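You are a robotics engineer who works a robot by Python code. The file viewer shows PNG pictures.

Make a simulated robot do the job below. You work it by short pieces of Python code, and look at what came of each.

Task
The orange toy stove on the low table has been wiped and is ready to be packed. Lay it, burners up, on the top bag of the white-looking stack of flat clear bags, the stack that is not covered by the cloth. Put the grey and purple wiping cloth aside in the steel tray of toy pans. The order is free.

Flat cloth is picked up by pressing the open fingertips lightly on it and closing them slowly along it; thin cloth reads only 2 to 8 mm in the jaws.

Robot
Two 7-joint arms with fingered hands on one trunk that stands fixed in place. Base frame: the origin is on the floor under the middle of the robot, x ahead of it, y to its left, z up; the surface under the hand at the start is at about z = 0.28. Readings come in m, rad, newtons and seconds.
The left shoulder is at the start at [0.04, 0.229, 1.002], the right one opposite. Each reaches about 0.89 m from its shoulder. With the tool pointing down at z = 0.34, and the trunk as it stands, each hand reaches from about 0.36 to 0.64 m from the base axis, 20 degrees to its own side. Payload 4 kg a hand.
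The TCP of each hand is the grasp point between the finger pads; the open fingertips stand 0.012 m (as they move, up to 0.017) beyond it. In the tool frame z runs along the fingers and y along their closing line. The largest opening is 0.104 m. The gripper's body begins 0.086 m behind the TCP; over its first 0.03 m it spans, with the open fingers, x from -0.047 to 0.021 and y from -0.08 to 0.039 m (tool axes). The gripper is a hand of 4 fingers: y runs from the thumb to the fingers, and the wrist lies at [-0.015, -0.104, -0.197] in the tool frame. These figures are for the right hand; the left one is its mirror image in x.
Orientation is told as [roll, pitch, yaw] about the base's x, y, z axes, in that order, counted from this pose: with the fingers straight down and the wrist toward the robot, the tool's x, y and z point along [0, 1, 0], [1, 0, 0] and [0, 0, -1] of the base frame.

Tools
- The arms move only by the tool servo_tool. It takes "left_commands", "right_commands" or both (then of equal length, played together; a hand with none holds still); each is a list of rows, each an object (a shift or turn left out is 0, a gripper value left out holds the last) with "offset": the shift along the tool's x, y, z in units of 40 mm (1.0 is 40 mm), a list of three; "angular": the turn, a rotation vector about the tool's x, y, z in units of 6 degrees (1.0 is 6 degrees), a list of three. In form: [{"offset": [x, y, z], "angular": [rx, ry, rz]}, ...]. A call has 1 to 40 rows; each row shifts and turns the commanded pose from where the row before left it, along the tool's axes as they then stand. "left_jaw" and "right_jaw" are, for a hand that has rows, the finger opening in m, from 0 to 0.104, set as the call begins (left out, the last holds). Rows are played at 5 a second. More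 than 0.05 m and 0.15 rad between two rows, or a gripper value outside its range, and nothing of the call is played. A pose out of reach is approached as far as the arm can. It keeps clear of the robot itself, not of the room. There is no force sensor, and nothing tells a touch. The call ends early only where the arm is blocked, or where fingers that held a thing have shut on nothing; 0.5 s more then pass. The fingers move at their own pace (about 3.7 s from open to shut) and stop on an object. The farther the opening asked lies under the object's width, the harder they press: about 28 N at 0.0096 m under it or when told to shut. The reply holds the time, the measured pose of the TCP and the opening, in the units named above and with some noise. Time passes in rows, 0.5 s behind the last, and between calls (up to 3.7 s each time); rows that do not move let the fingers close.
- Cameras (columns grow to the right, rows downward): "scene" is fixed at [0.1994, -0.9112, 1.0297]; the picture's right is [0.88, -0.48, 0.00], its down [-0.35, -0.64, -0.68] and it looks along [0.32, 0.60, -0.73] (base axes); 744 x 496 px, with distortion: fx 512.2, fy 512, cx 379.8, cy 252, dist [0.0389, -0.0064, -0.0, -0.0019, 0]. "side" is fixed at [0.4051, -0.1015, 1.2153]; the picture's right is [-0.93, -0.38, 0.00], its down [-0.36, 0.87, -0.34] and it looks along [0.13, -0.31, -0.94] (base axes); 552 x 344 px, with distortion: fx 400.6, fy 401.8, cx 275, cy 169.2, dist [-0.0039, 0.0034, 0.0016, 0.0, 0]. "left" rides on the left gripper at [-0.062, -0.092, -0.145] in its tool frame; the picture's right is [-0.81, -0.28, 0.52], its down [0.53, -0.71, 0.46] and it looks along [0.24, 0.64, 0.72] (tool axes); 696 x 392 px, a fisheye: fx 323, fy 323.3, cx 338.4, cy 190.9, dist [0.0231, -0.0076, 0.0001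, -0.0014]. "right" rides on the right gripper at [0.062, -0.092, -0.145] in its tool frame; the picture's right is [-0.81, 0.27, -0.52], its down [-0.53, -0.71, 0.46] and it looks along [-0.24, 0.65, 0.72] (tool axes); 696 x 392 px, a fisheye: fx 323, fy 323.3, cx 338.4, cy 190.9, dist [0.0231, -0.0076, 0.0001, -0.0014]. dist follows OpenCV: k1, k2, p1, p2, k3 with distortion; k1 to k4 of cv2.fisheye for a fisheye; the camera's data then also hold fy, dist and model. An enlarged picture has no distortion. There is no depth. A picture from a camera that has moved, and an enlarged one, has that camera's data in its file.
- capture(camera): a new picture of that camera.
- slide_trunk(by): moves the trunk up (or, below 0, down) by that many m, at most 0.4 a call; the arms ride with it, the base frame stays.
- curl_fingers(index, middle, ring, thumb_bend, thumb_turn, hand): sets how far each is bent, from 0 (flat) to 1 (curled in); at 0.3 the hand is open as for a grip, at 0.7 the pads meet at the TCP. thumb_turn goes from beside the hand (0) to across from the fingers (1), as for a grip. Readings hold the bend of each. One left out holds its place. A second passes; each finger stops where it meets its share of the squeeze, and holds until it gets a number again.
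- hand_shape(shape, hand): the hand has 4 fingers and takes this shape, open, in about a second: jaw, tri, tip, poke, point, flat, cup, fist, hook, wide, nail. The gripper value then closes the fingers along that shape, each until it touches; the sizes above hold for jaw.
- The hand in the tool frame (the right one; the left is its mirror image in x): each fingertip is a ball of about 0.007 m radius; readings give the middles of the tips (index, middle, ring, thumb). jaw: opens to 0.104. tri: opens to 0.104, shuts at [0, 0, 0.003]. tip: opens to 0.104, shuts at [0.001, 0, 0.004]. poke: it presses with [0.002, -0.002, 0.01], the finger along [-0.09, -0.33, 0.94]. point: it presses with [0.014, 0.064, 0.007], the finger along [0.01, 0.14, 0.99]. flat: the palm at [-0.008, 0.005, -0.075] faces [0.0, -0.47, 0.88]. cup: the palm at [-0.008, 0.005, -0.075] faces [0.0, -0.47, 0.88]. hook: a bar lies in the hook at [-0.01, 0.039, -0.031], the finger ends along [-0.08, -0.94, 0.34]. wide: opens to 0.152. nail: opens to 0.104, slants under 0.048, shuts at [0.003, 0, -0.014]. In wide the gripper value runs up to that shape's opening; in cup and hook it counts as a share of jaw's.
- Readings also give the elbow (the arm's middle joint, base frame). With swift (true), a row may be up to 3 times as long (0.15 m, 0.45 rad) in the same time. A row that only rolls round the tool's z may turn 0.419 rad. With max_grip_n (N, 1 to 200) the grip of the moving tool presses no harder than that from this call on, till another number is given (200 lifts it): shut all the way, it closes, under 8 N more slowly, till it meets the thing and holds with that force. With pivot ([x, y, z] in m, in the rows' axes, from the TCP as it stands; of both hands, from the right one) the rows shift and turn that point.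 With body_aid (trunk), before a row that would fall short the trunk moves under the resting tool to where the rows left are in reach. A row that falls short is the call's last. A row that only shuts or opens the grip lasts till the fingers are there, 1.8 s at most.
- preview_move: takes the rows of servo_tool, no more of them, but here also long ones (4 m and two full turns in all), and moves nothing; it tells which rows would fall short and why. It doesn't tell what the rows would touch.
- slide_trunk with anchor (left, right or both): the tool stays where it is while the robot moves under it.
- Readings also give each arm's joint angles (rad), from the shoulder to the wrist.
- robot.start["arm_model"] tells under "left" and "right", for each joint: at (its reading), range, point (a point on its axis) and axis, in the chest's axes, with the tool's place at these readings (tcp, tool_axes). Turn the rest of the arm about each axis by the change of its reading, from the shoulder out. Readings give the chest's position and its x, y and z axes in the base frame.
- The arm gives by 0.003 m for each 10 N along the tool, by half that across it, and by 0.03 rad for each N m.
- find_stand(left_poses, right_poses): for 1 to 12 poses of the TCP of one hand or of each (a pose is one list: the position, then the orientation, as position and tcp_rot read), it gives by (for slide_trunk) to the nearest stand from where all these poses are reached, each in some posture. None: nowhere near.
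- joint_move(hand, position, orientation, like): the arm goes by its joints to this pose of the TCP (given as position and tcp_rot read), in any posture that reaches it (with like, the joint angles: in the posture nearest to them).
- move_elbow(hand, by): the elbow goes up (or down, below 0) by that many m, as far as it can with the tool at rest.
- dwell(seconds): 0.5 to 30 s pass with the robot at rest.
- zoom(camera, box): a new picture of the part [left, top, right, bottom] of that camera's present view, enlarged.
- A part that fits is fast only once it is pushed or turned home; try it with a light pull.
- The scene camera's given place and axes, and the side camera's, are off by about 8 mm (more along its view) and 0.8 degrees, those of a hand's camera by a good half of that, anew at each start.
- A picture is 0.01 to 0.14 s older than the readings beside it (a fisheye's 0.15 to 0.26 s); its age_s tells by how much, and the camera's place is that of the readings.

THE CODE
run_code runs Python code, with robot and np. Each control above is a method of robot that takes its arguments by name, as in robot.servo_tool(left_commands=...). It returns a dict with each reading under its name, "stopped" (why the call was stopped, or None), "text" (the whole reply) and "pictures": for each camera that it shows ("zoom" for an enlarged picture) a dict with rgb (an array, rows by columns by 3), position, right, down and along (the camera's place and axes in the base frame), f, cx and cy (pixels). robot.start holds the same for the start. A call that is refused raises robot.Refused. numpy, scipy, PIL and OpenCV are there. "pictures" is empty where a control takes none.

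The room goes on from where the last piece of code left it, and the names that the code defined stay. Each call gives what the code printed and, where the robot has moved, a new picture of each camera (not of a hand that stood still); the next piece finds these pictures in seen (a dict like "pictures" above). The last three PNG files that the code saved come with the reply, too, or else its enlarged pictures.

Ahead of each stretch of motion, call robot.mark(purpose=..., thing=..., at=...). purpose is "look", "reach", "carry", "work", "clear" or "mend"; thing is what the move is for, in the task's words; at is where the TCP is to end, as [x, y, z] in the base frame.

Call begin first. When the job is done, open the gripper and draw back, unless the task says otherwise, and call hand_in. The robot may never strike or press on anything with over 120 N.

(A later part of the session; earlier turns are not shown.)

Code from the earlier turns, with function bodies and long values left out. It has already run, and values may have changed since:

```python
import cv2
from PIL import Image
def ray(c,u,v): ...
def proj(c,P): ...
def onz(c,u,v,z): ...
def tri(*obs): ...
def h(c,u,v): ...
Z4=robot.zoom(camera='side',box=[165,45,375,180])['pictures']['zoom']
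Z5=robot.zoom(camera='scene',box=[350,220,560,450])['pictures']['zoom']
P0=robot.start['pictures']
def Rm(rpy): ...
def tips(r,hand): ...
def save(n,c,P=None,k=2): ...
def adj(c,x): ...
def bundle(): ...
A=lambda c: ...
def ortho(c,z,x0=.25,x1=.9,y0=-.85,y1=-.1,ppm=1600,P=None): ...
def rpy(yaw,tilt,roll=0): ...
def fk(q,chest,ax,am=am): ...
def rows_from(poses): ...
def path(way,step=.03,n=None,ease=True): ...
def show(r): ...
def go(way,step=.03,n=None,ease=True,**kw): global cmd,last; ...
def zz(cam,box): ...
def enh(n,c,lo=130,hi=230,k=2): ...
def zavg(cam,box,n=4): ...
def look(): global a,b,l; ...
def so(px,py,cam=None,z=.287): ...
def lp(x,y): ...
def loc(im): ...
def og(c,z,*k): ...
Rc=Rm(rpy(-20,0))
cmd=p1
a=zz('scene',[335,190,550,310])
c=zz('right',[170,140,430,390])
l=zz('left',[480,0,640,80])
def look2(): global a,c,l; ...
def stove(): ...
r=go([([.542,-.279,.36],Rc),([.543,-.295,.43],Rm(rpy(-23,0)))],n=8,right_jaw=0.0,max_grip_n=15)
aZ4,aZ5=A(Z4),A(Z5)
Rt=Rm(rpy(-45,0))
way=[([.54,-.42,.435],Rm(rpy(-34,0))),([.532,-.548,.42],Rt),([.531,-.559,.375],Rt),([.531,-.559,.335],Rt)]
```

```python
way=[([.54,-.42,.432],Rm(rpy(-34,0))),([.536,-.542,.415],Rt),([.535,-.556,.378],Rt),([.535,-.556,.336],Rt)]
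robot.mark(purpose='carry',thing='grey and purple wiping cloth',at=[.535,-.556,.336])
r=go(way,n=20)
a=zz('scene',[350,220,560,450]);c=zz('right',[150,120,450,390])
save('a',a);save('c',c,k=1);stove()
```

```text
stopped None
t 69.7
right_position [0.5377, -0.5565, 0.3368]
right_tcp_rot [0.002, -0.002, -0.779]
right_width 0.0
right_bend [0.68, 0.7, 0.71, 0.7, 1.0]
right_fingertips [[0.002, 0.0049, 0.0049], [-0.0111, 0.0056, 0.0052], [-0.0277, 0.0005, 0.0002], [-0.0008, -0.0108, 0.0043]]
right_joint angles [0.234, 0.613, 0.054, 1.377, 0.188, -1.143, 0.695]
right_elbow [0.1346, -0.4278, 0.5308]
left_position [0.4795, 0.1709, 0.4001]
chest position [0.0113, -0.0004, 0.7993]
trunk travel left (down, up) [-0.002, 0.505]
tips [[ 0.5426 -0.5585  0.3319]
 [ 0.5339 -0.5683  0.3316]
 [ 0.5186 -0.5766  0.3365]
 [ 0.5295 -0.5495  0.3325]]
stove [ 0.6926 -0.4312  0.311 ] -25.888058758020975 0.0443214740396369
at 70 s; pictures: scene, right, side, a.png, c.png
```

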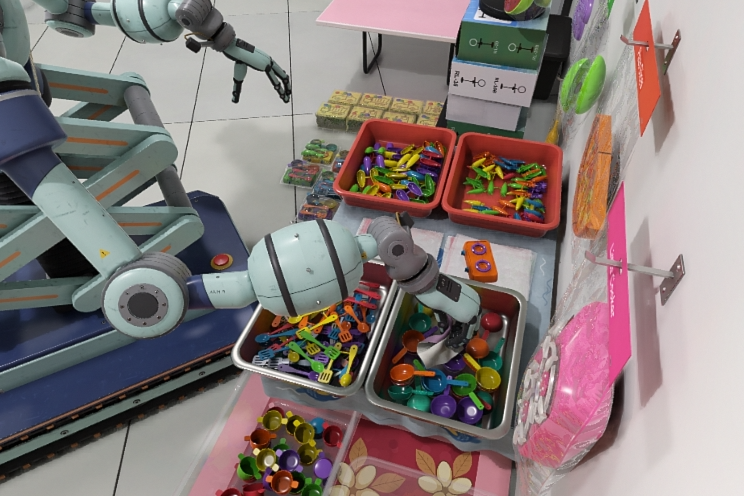

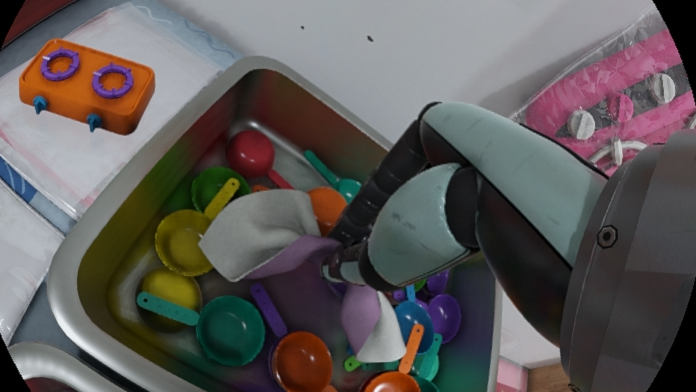

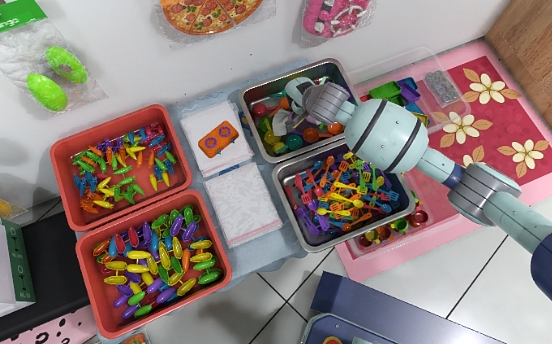

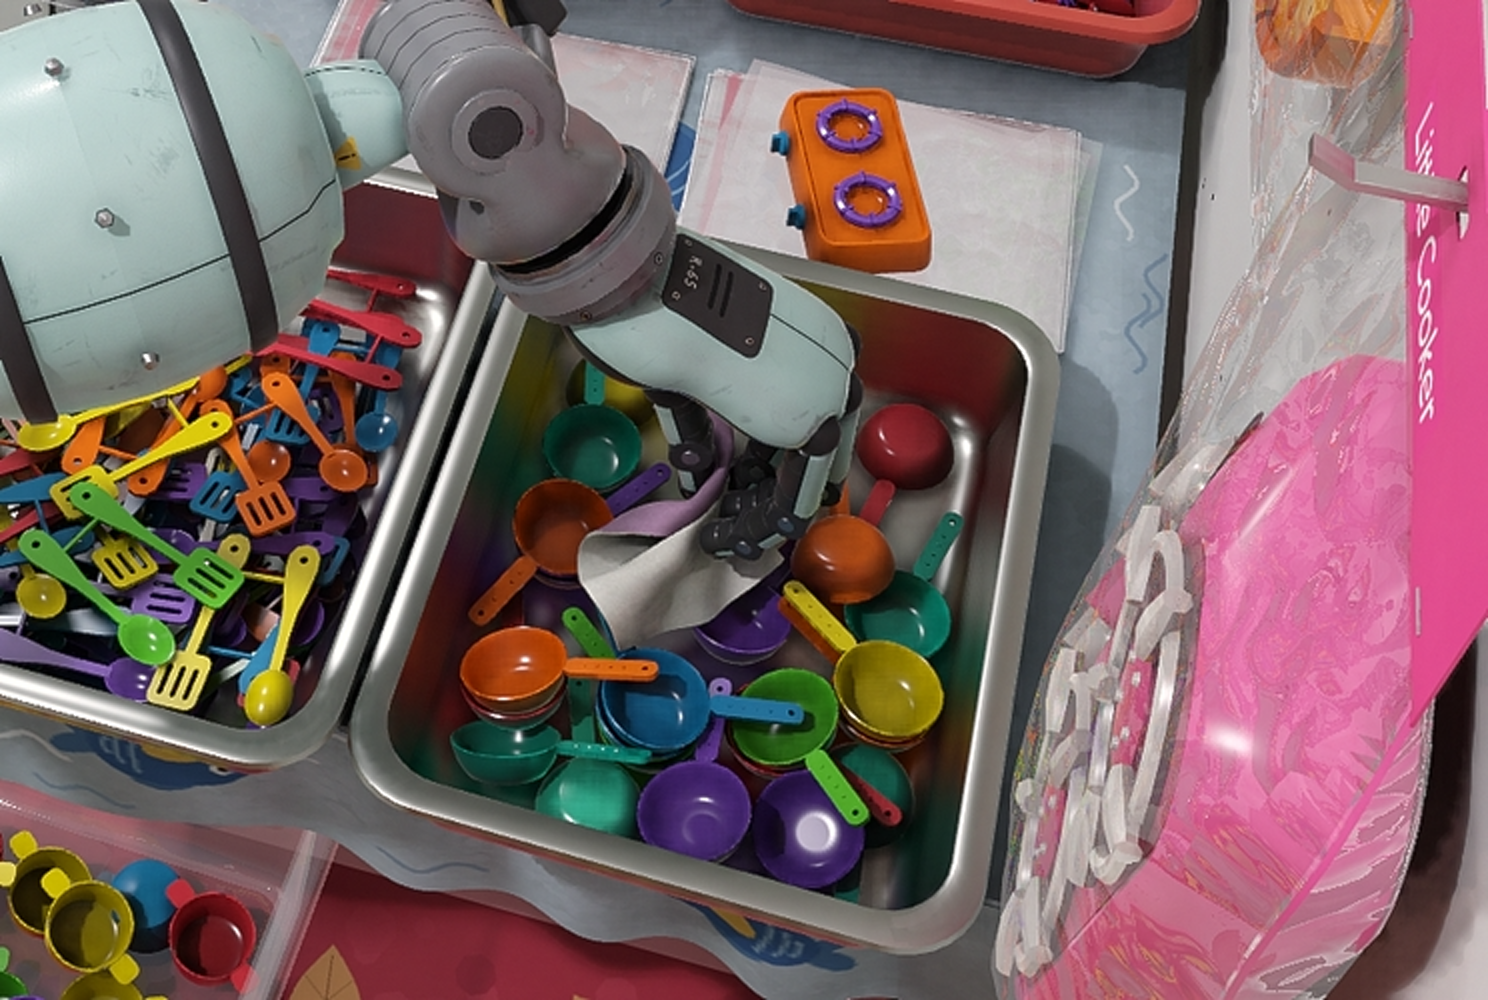

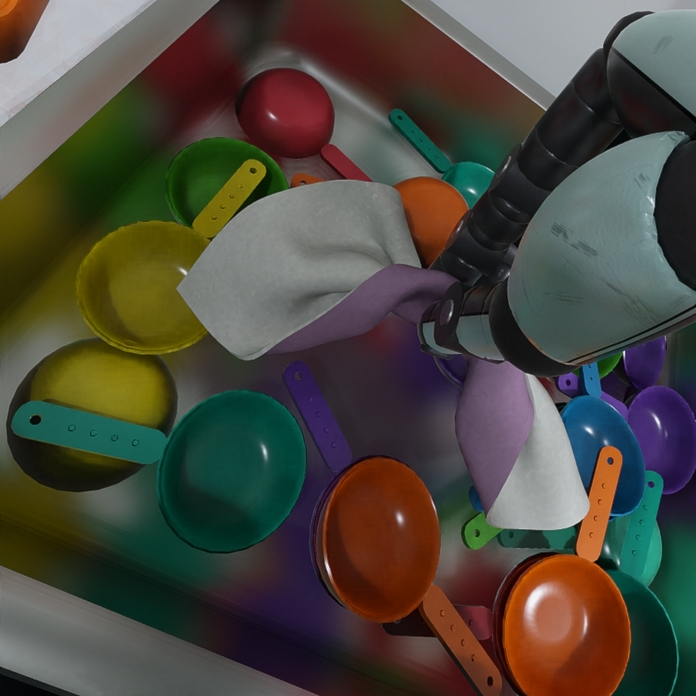

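```python
robot.mark(purpose='clear',thing='grey and purple wiping cloth',at=[.49,-.50,.46])
p1=(cmd[0]+[0,0,-.007],cmd[1])
last=robot.servo_tool(right_commands=rows_from([cmd,p1])+[{}]*11,right_jaw=.08);cmd=p1;show(last)
a0=zz('scene',[380,270,530,420]);save('a0',a0,k=1)
if last['right_width']>.06:
    r=go([([.535,-.556,.385],Rt),([.49,-.50,.46],Rm(rpy(-38,0)))],n=10)
a=zz('scene',[350,220,560,450]);c=zz('right',[130,60,450,390])
save('a',a);save('c',c);stove()
```

```text
stopped None
t 72.1
right_position [0.5377, -0.5568, 0.3291]
right_tcp_rot [0.002, -0.002, -0.779]
right_width 0.0816
right_bend [0.39, 0.39, 0.39, 0.38, 0.99]
right_fingertips [[0.0063, 0.0463, 0.0045], [-0.0108, 0.047, 0.0043], [-0.028, 0.0481, 0.0002], [-0.0002, -0.0484, 0.0032]]
right_joint angles [0.234, 0.607, 0.051, 1.358, 0.182, -1.124, 0.695]
right_elbow [0.1347, -0.4257, 0.5321]
left_position [0.4794, 0.1709, 0.4001]
chest position [0.0113, -0.0004, 0.7993]
trunk travel left (down, up) [-0.002, 0.505]
tips [[ 0.5751 -0.5848  0.3247]
 [ 0.5636 -0.5975  0.3249]
 [ 0.5523 -0.6105  0.3289]
 [ 0.5031 -0.5229  0.3258]]
stopped None
t 75.3
right_position [0.4912, -0.501, 0.4596]
right_tcp_rot [-0.006, -0.003, -0.664]
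right_width 0.0816
right_bend [0.39, 0.39, 0.39, 0.38, 0.99]
right_fingertips [[0.0063, 0.0463, 0.0045], [-0.0108, 0.047, 0.0043], [-0.028, 0.0481, 0.0002], [-0.0002, -0.0484, 0.0032]]
right_joint angles [0.105, 0.716, 0.154, 1.894, 0.33, -1.515, 0.684]
right_elbow [0.0996, -0.4596, 0.5473]
left_position [0.4794, 0.1709, 0.4001]
chest position [0.0112, -0.0004, 0.7992]
trunk travel left (down, up) [-0.002, 0.505]
tips [[ 0.5315 -0.5246  0.4552]
 [ 0.5216 -0.5385  0.4555]
 [ 0.5118 -0.5527  0.4597]
 [ 0.453  -0.4714  0.4563]]
stove [ 0.6929 -0.431   0.311 ] -25.68678479174301 0.043828269066648905
at 75 s; pictures: scene, right, side, a0.png, a.png, c.png
```

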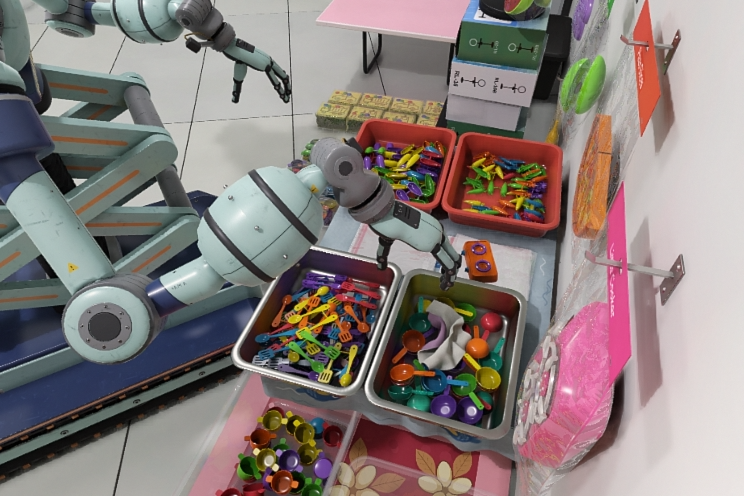

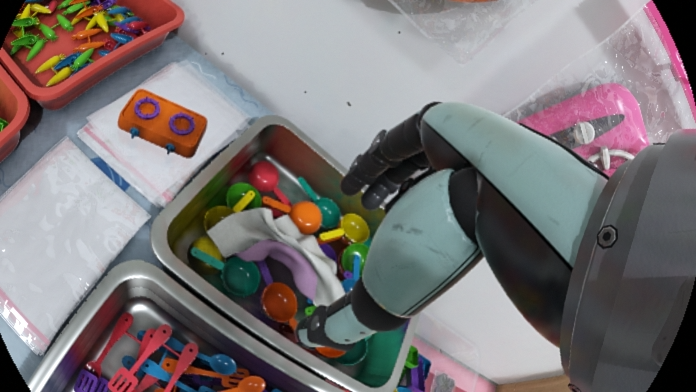

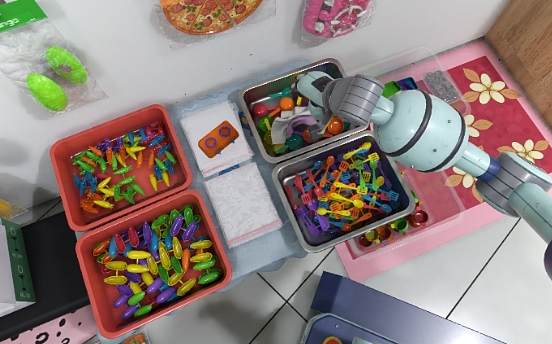

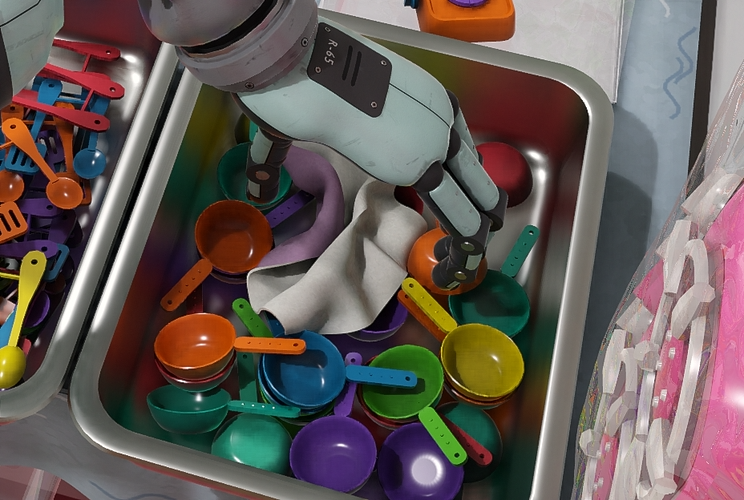

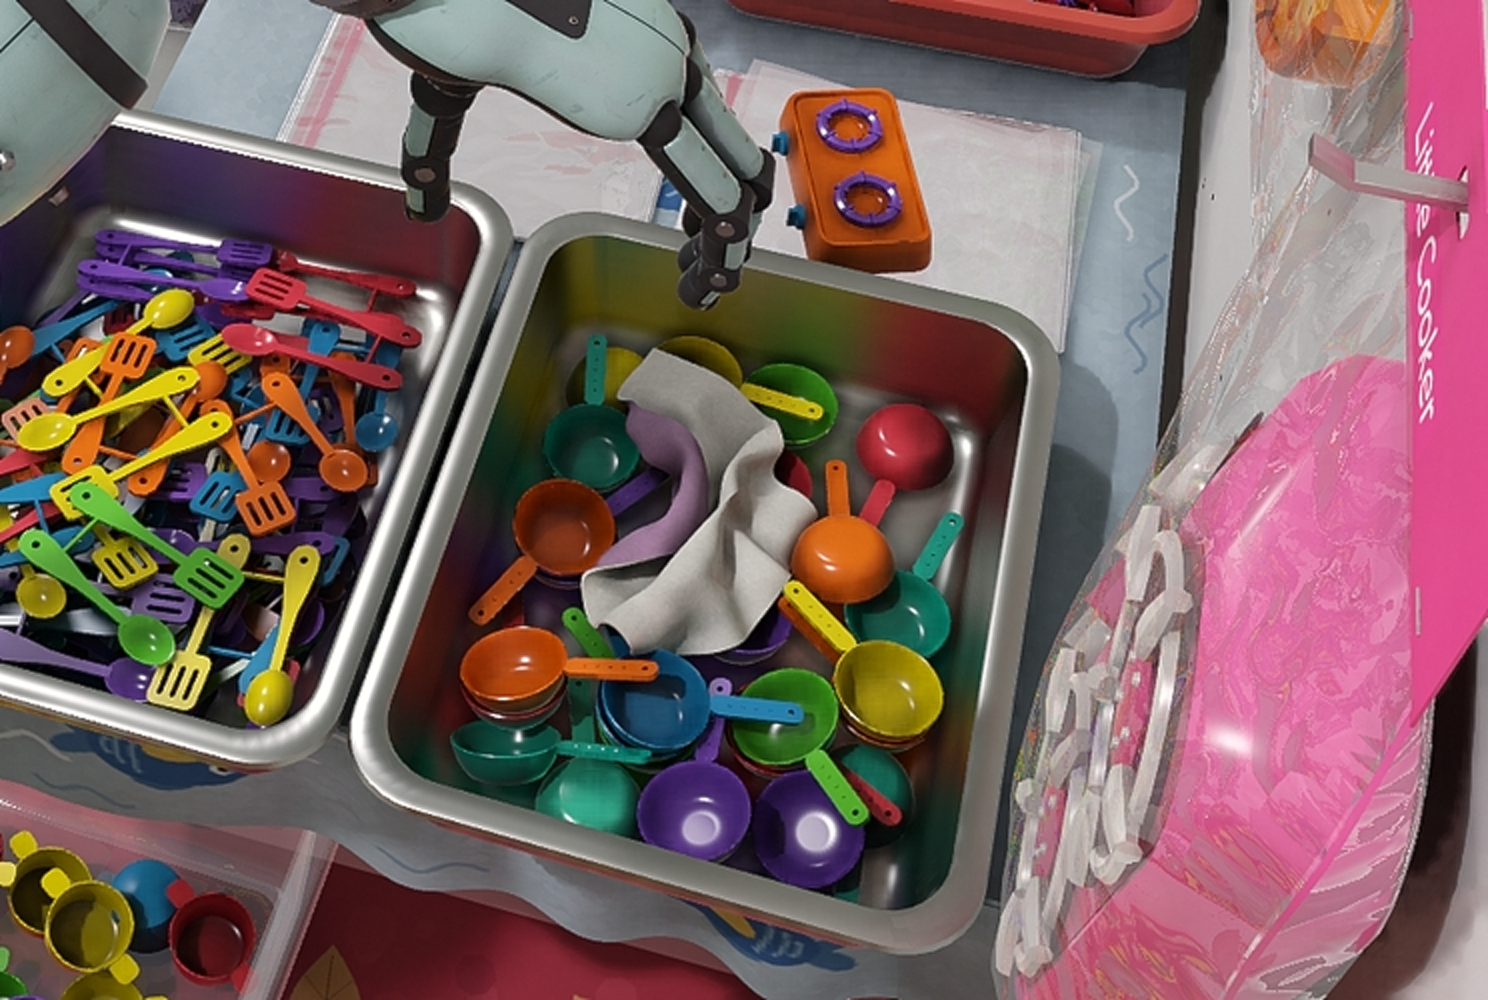

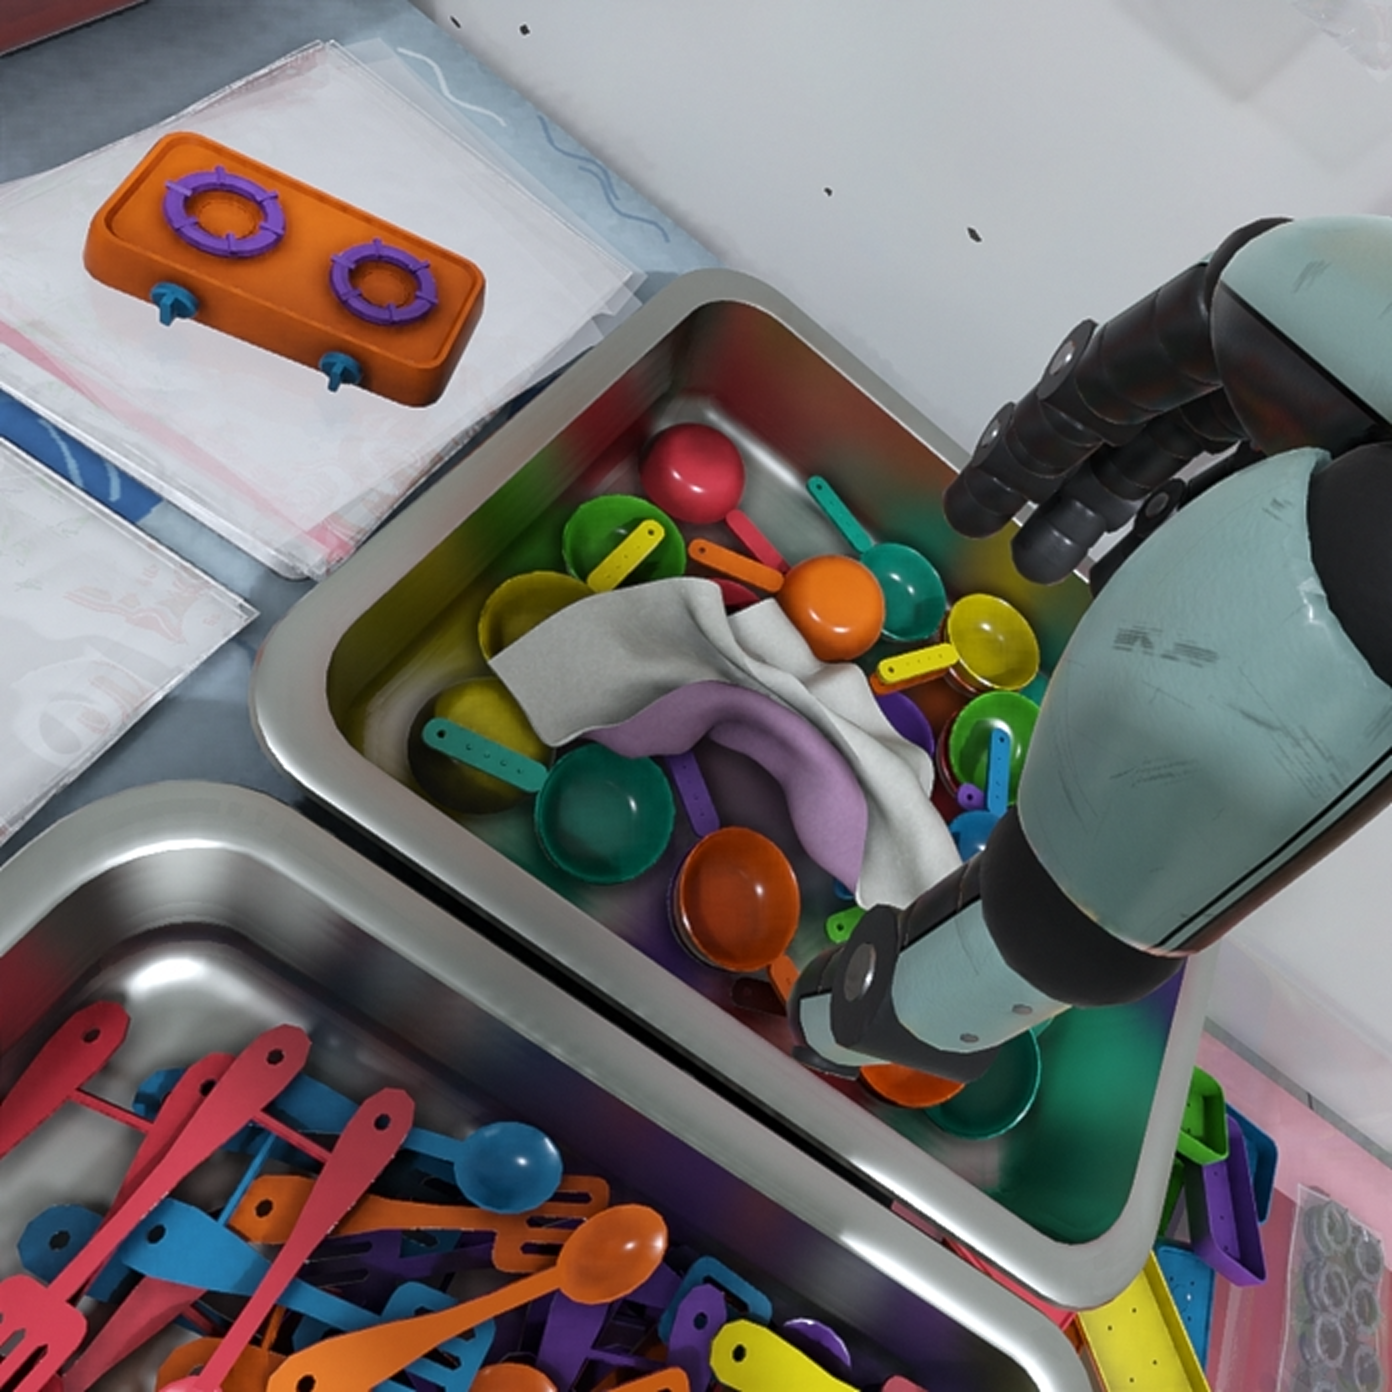

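```python
print(tri(h(a,849,125),h(c,224,212)),tri(h(a,867,198),h(c,384,282)))
c2=zavg('right',[60,40,270,220],3);b=zavg('side',[170,85,280,185],3)
k=(.55,.85,-.6,-.28,2300)
o=np.hstack([ortho(c2,.291,*k),ortho(b,.291,*k)]).astype(float)
Image.fromarray(np.clip((o-60)/175*255,0,255).astype(np.uint8)).save('b.png')
s=robot.capture(camera='side')['pictures']['side']
Image.fromarray(np.vstack([P0['side']['rgb'],s['rgb']])).resize((1104,1376),Image.BICUBIC).save('cmp.png')
stove()
```

```text
(array([ 0.7023, -0.4115,  0.3132]), [0.0009, 0.0009]) (array([ 0.6828, -0.4512,  0.3135]), [0.0009, 0.0009])
stove [ 0.6929 -0.431   0.311 ] -25.675377456960106 0.043801687163509385
at 75 s; pictures: b.png, cmp.png
```

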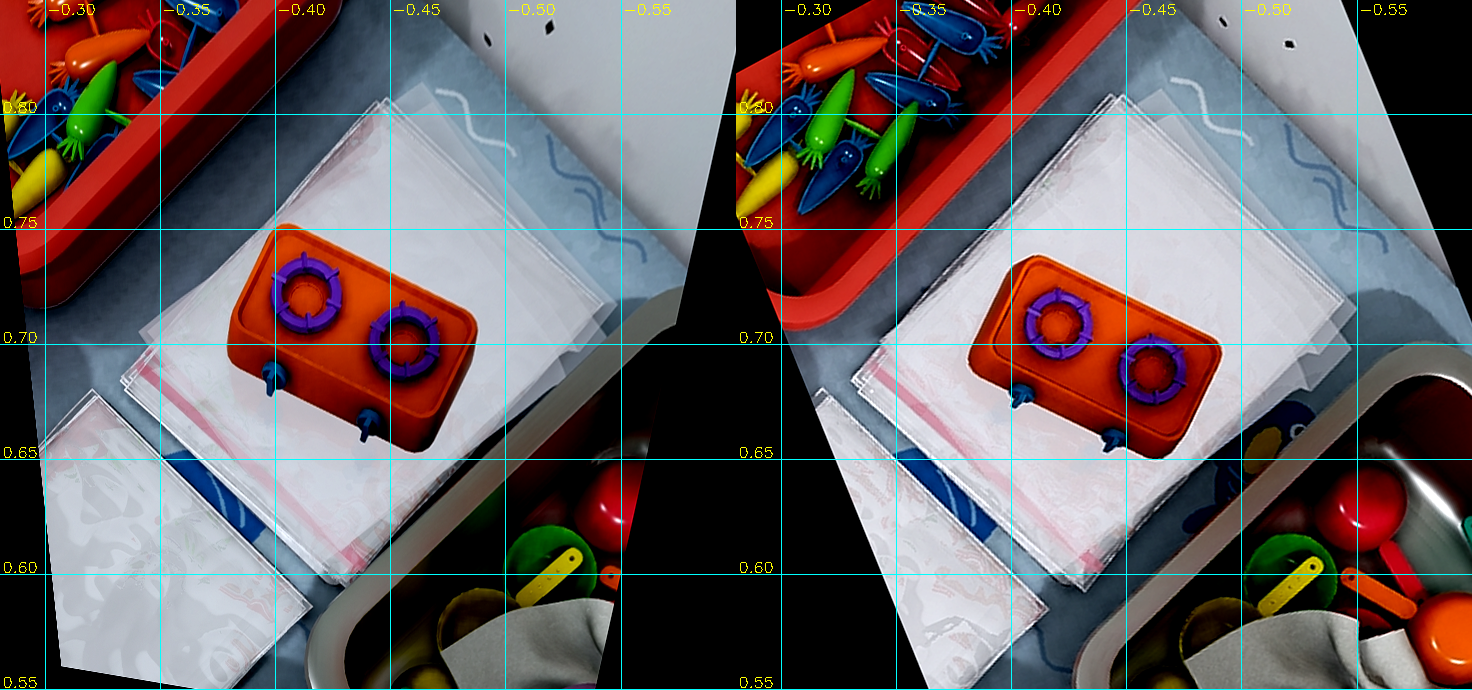

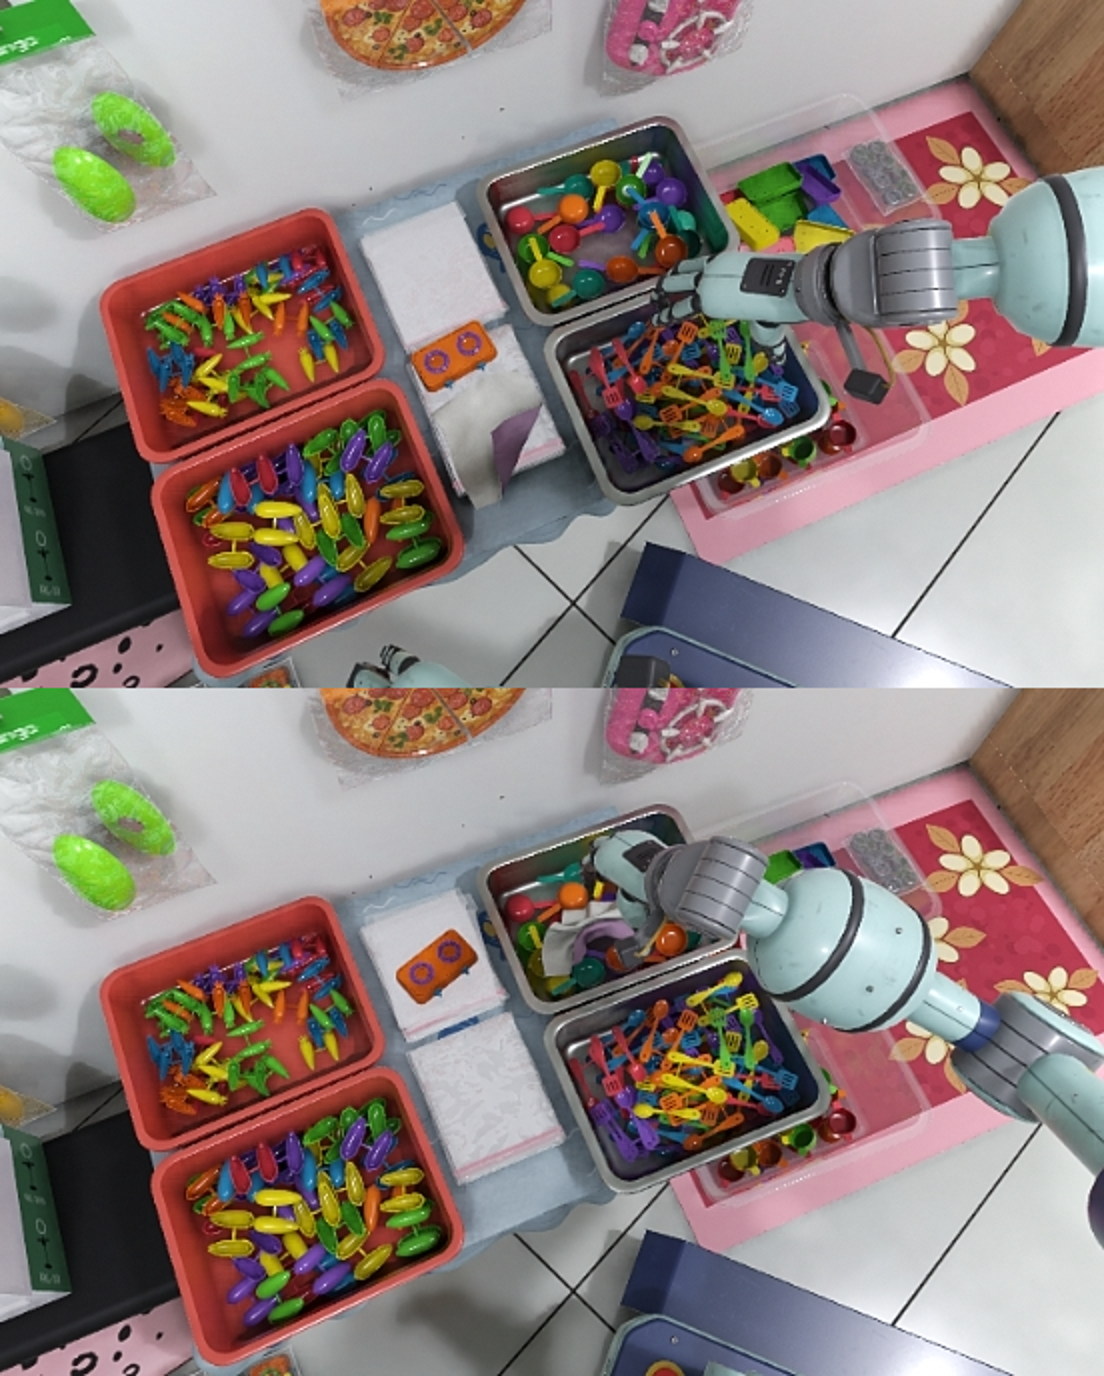

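Request:
hand_in()

```text
Handed in.
```

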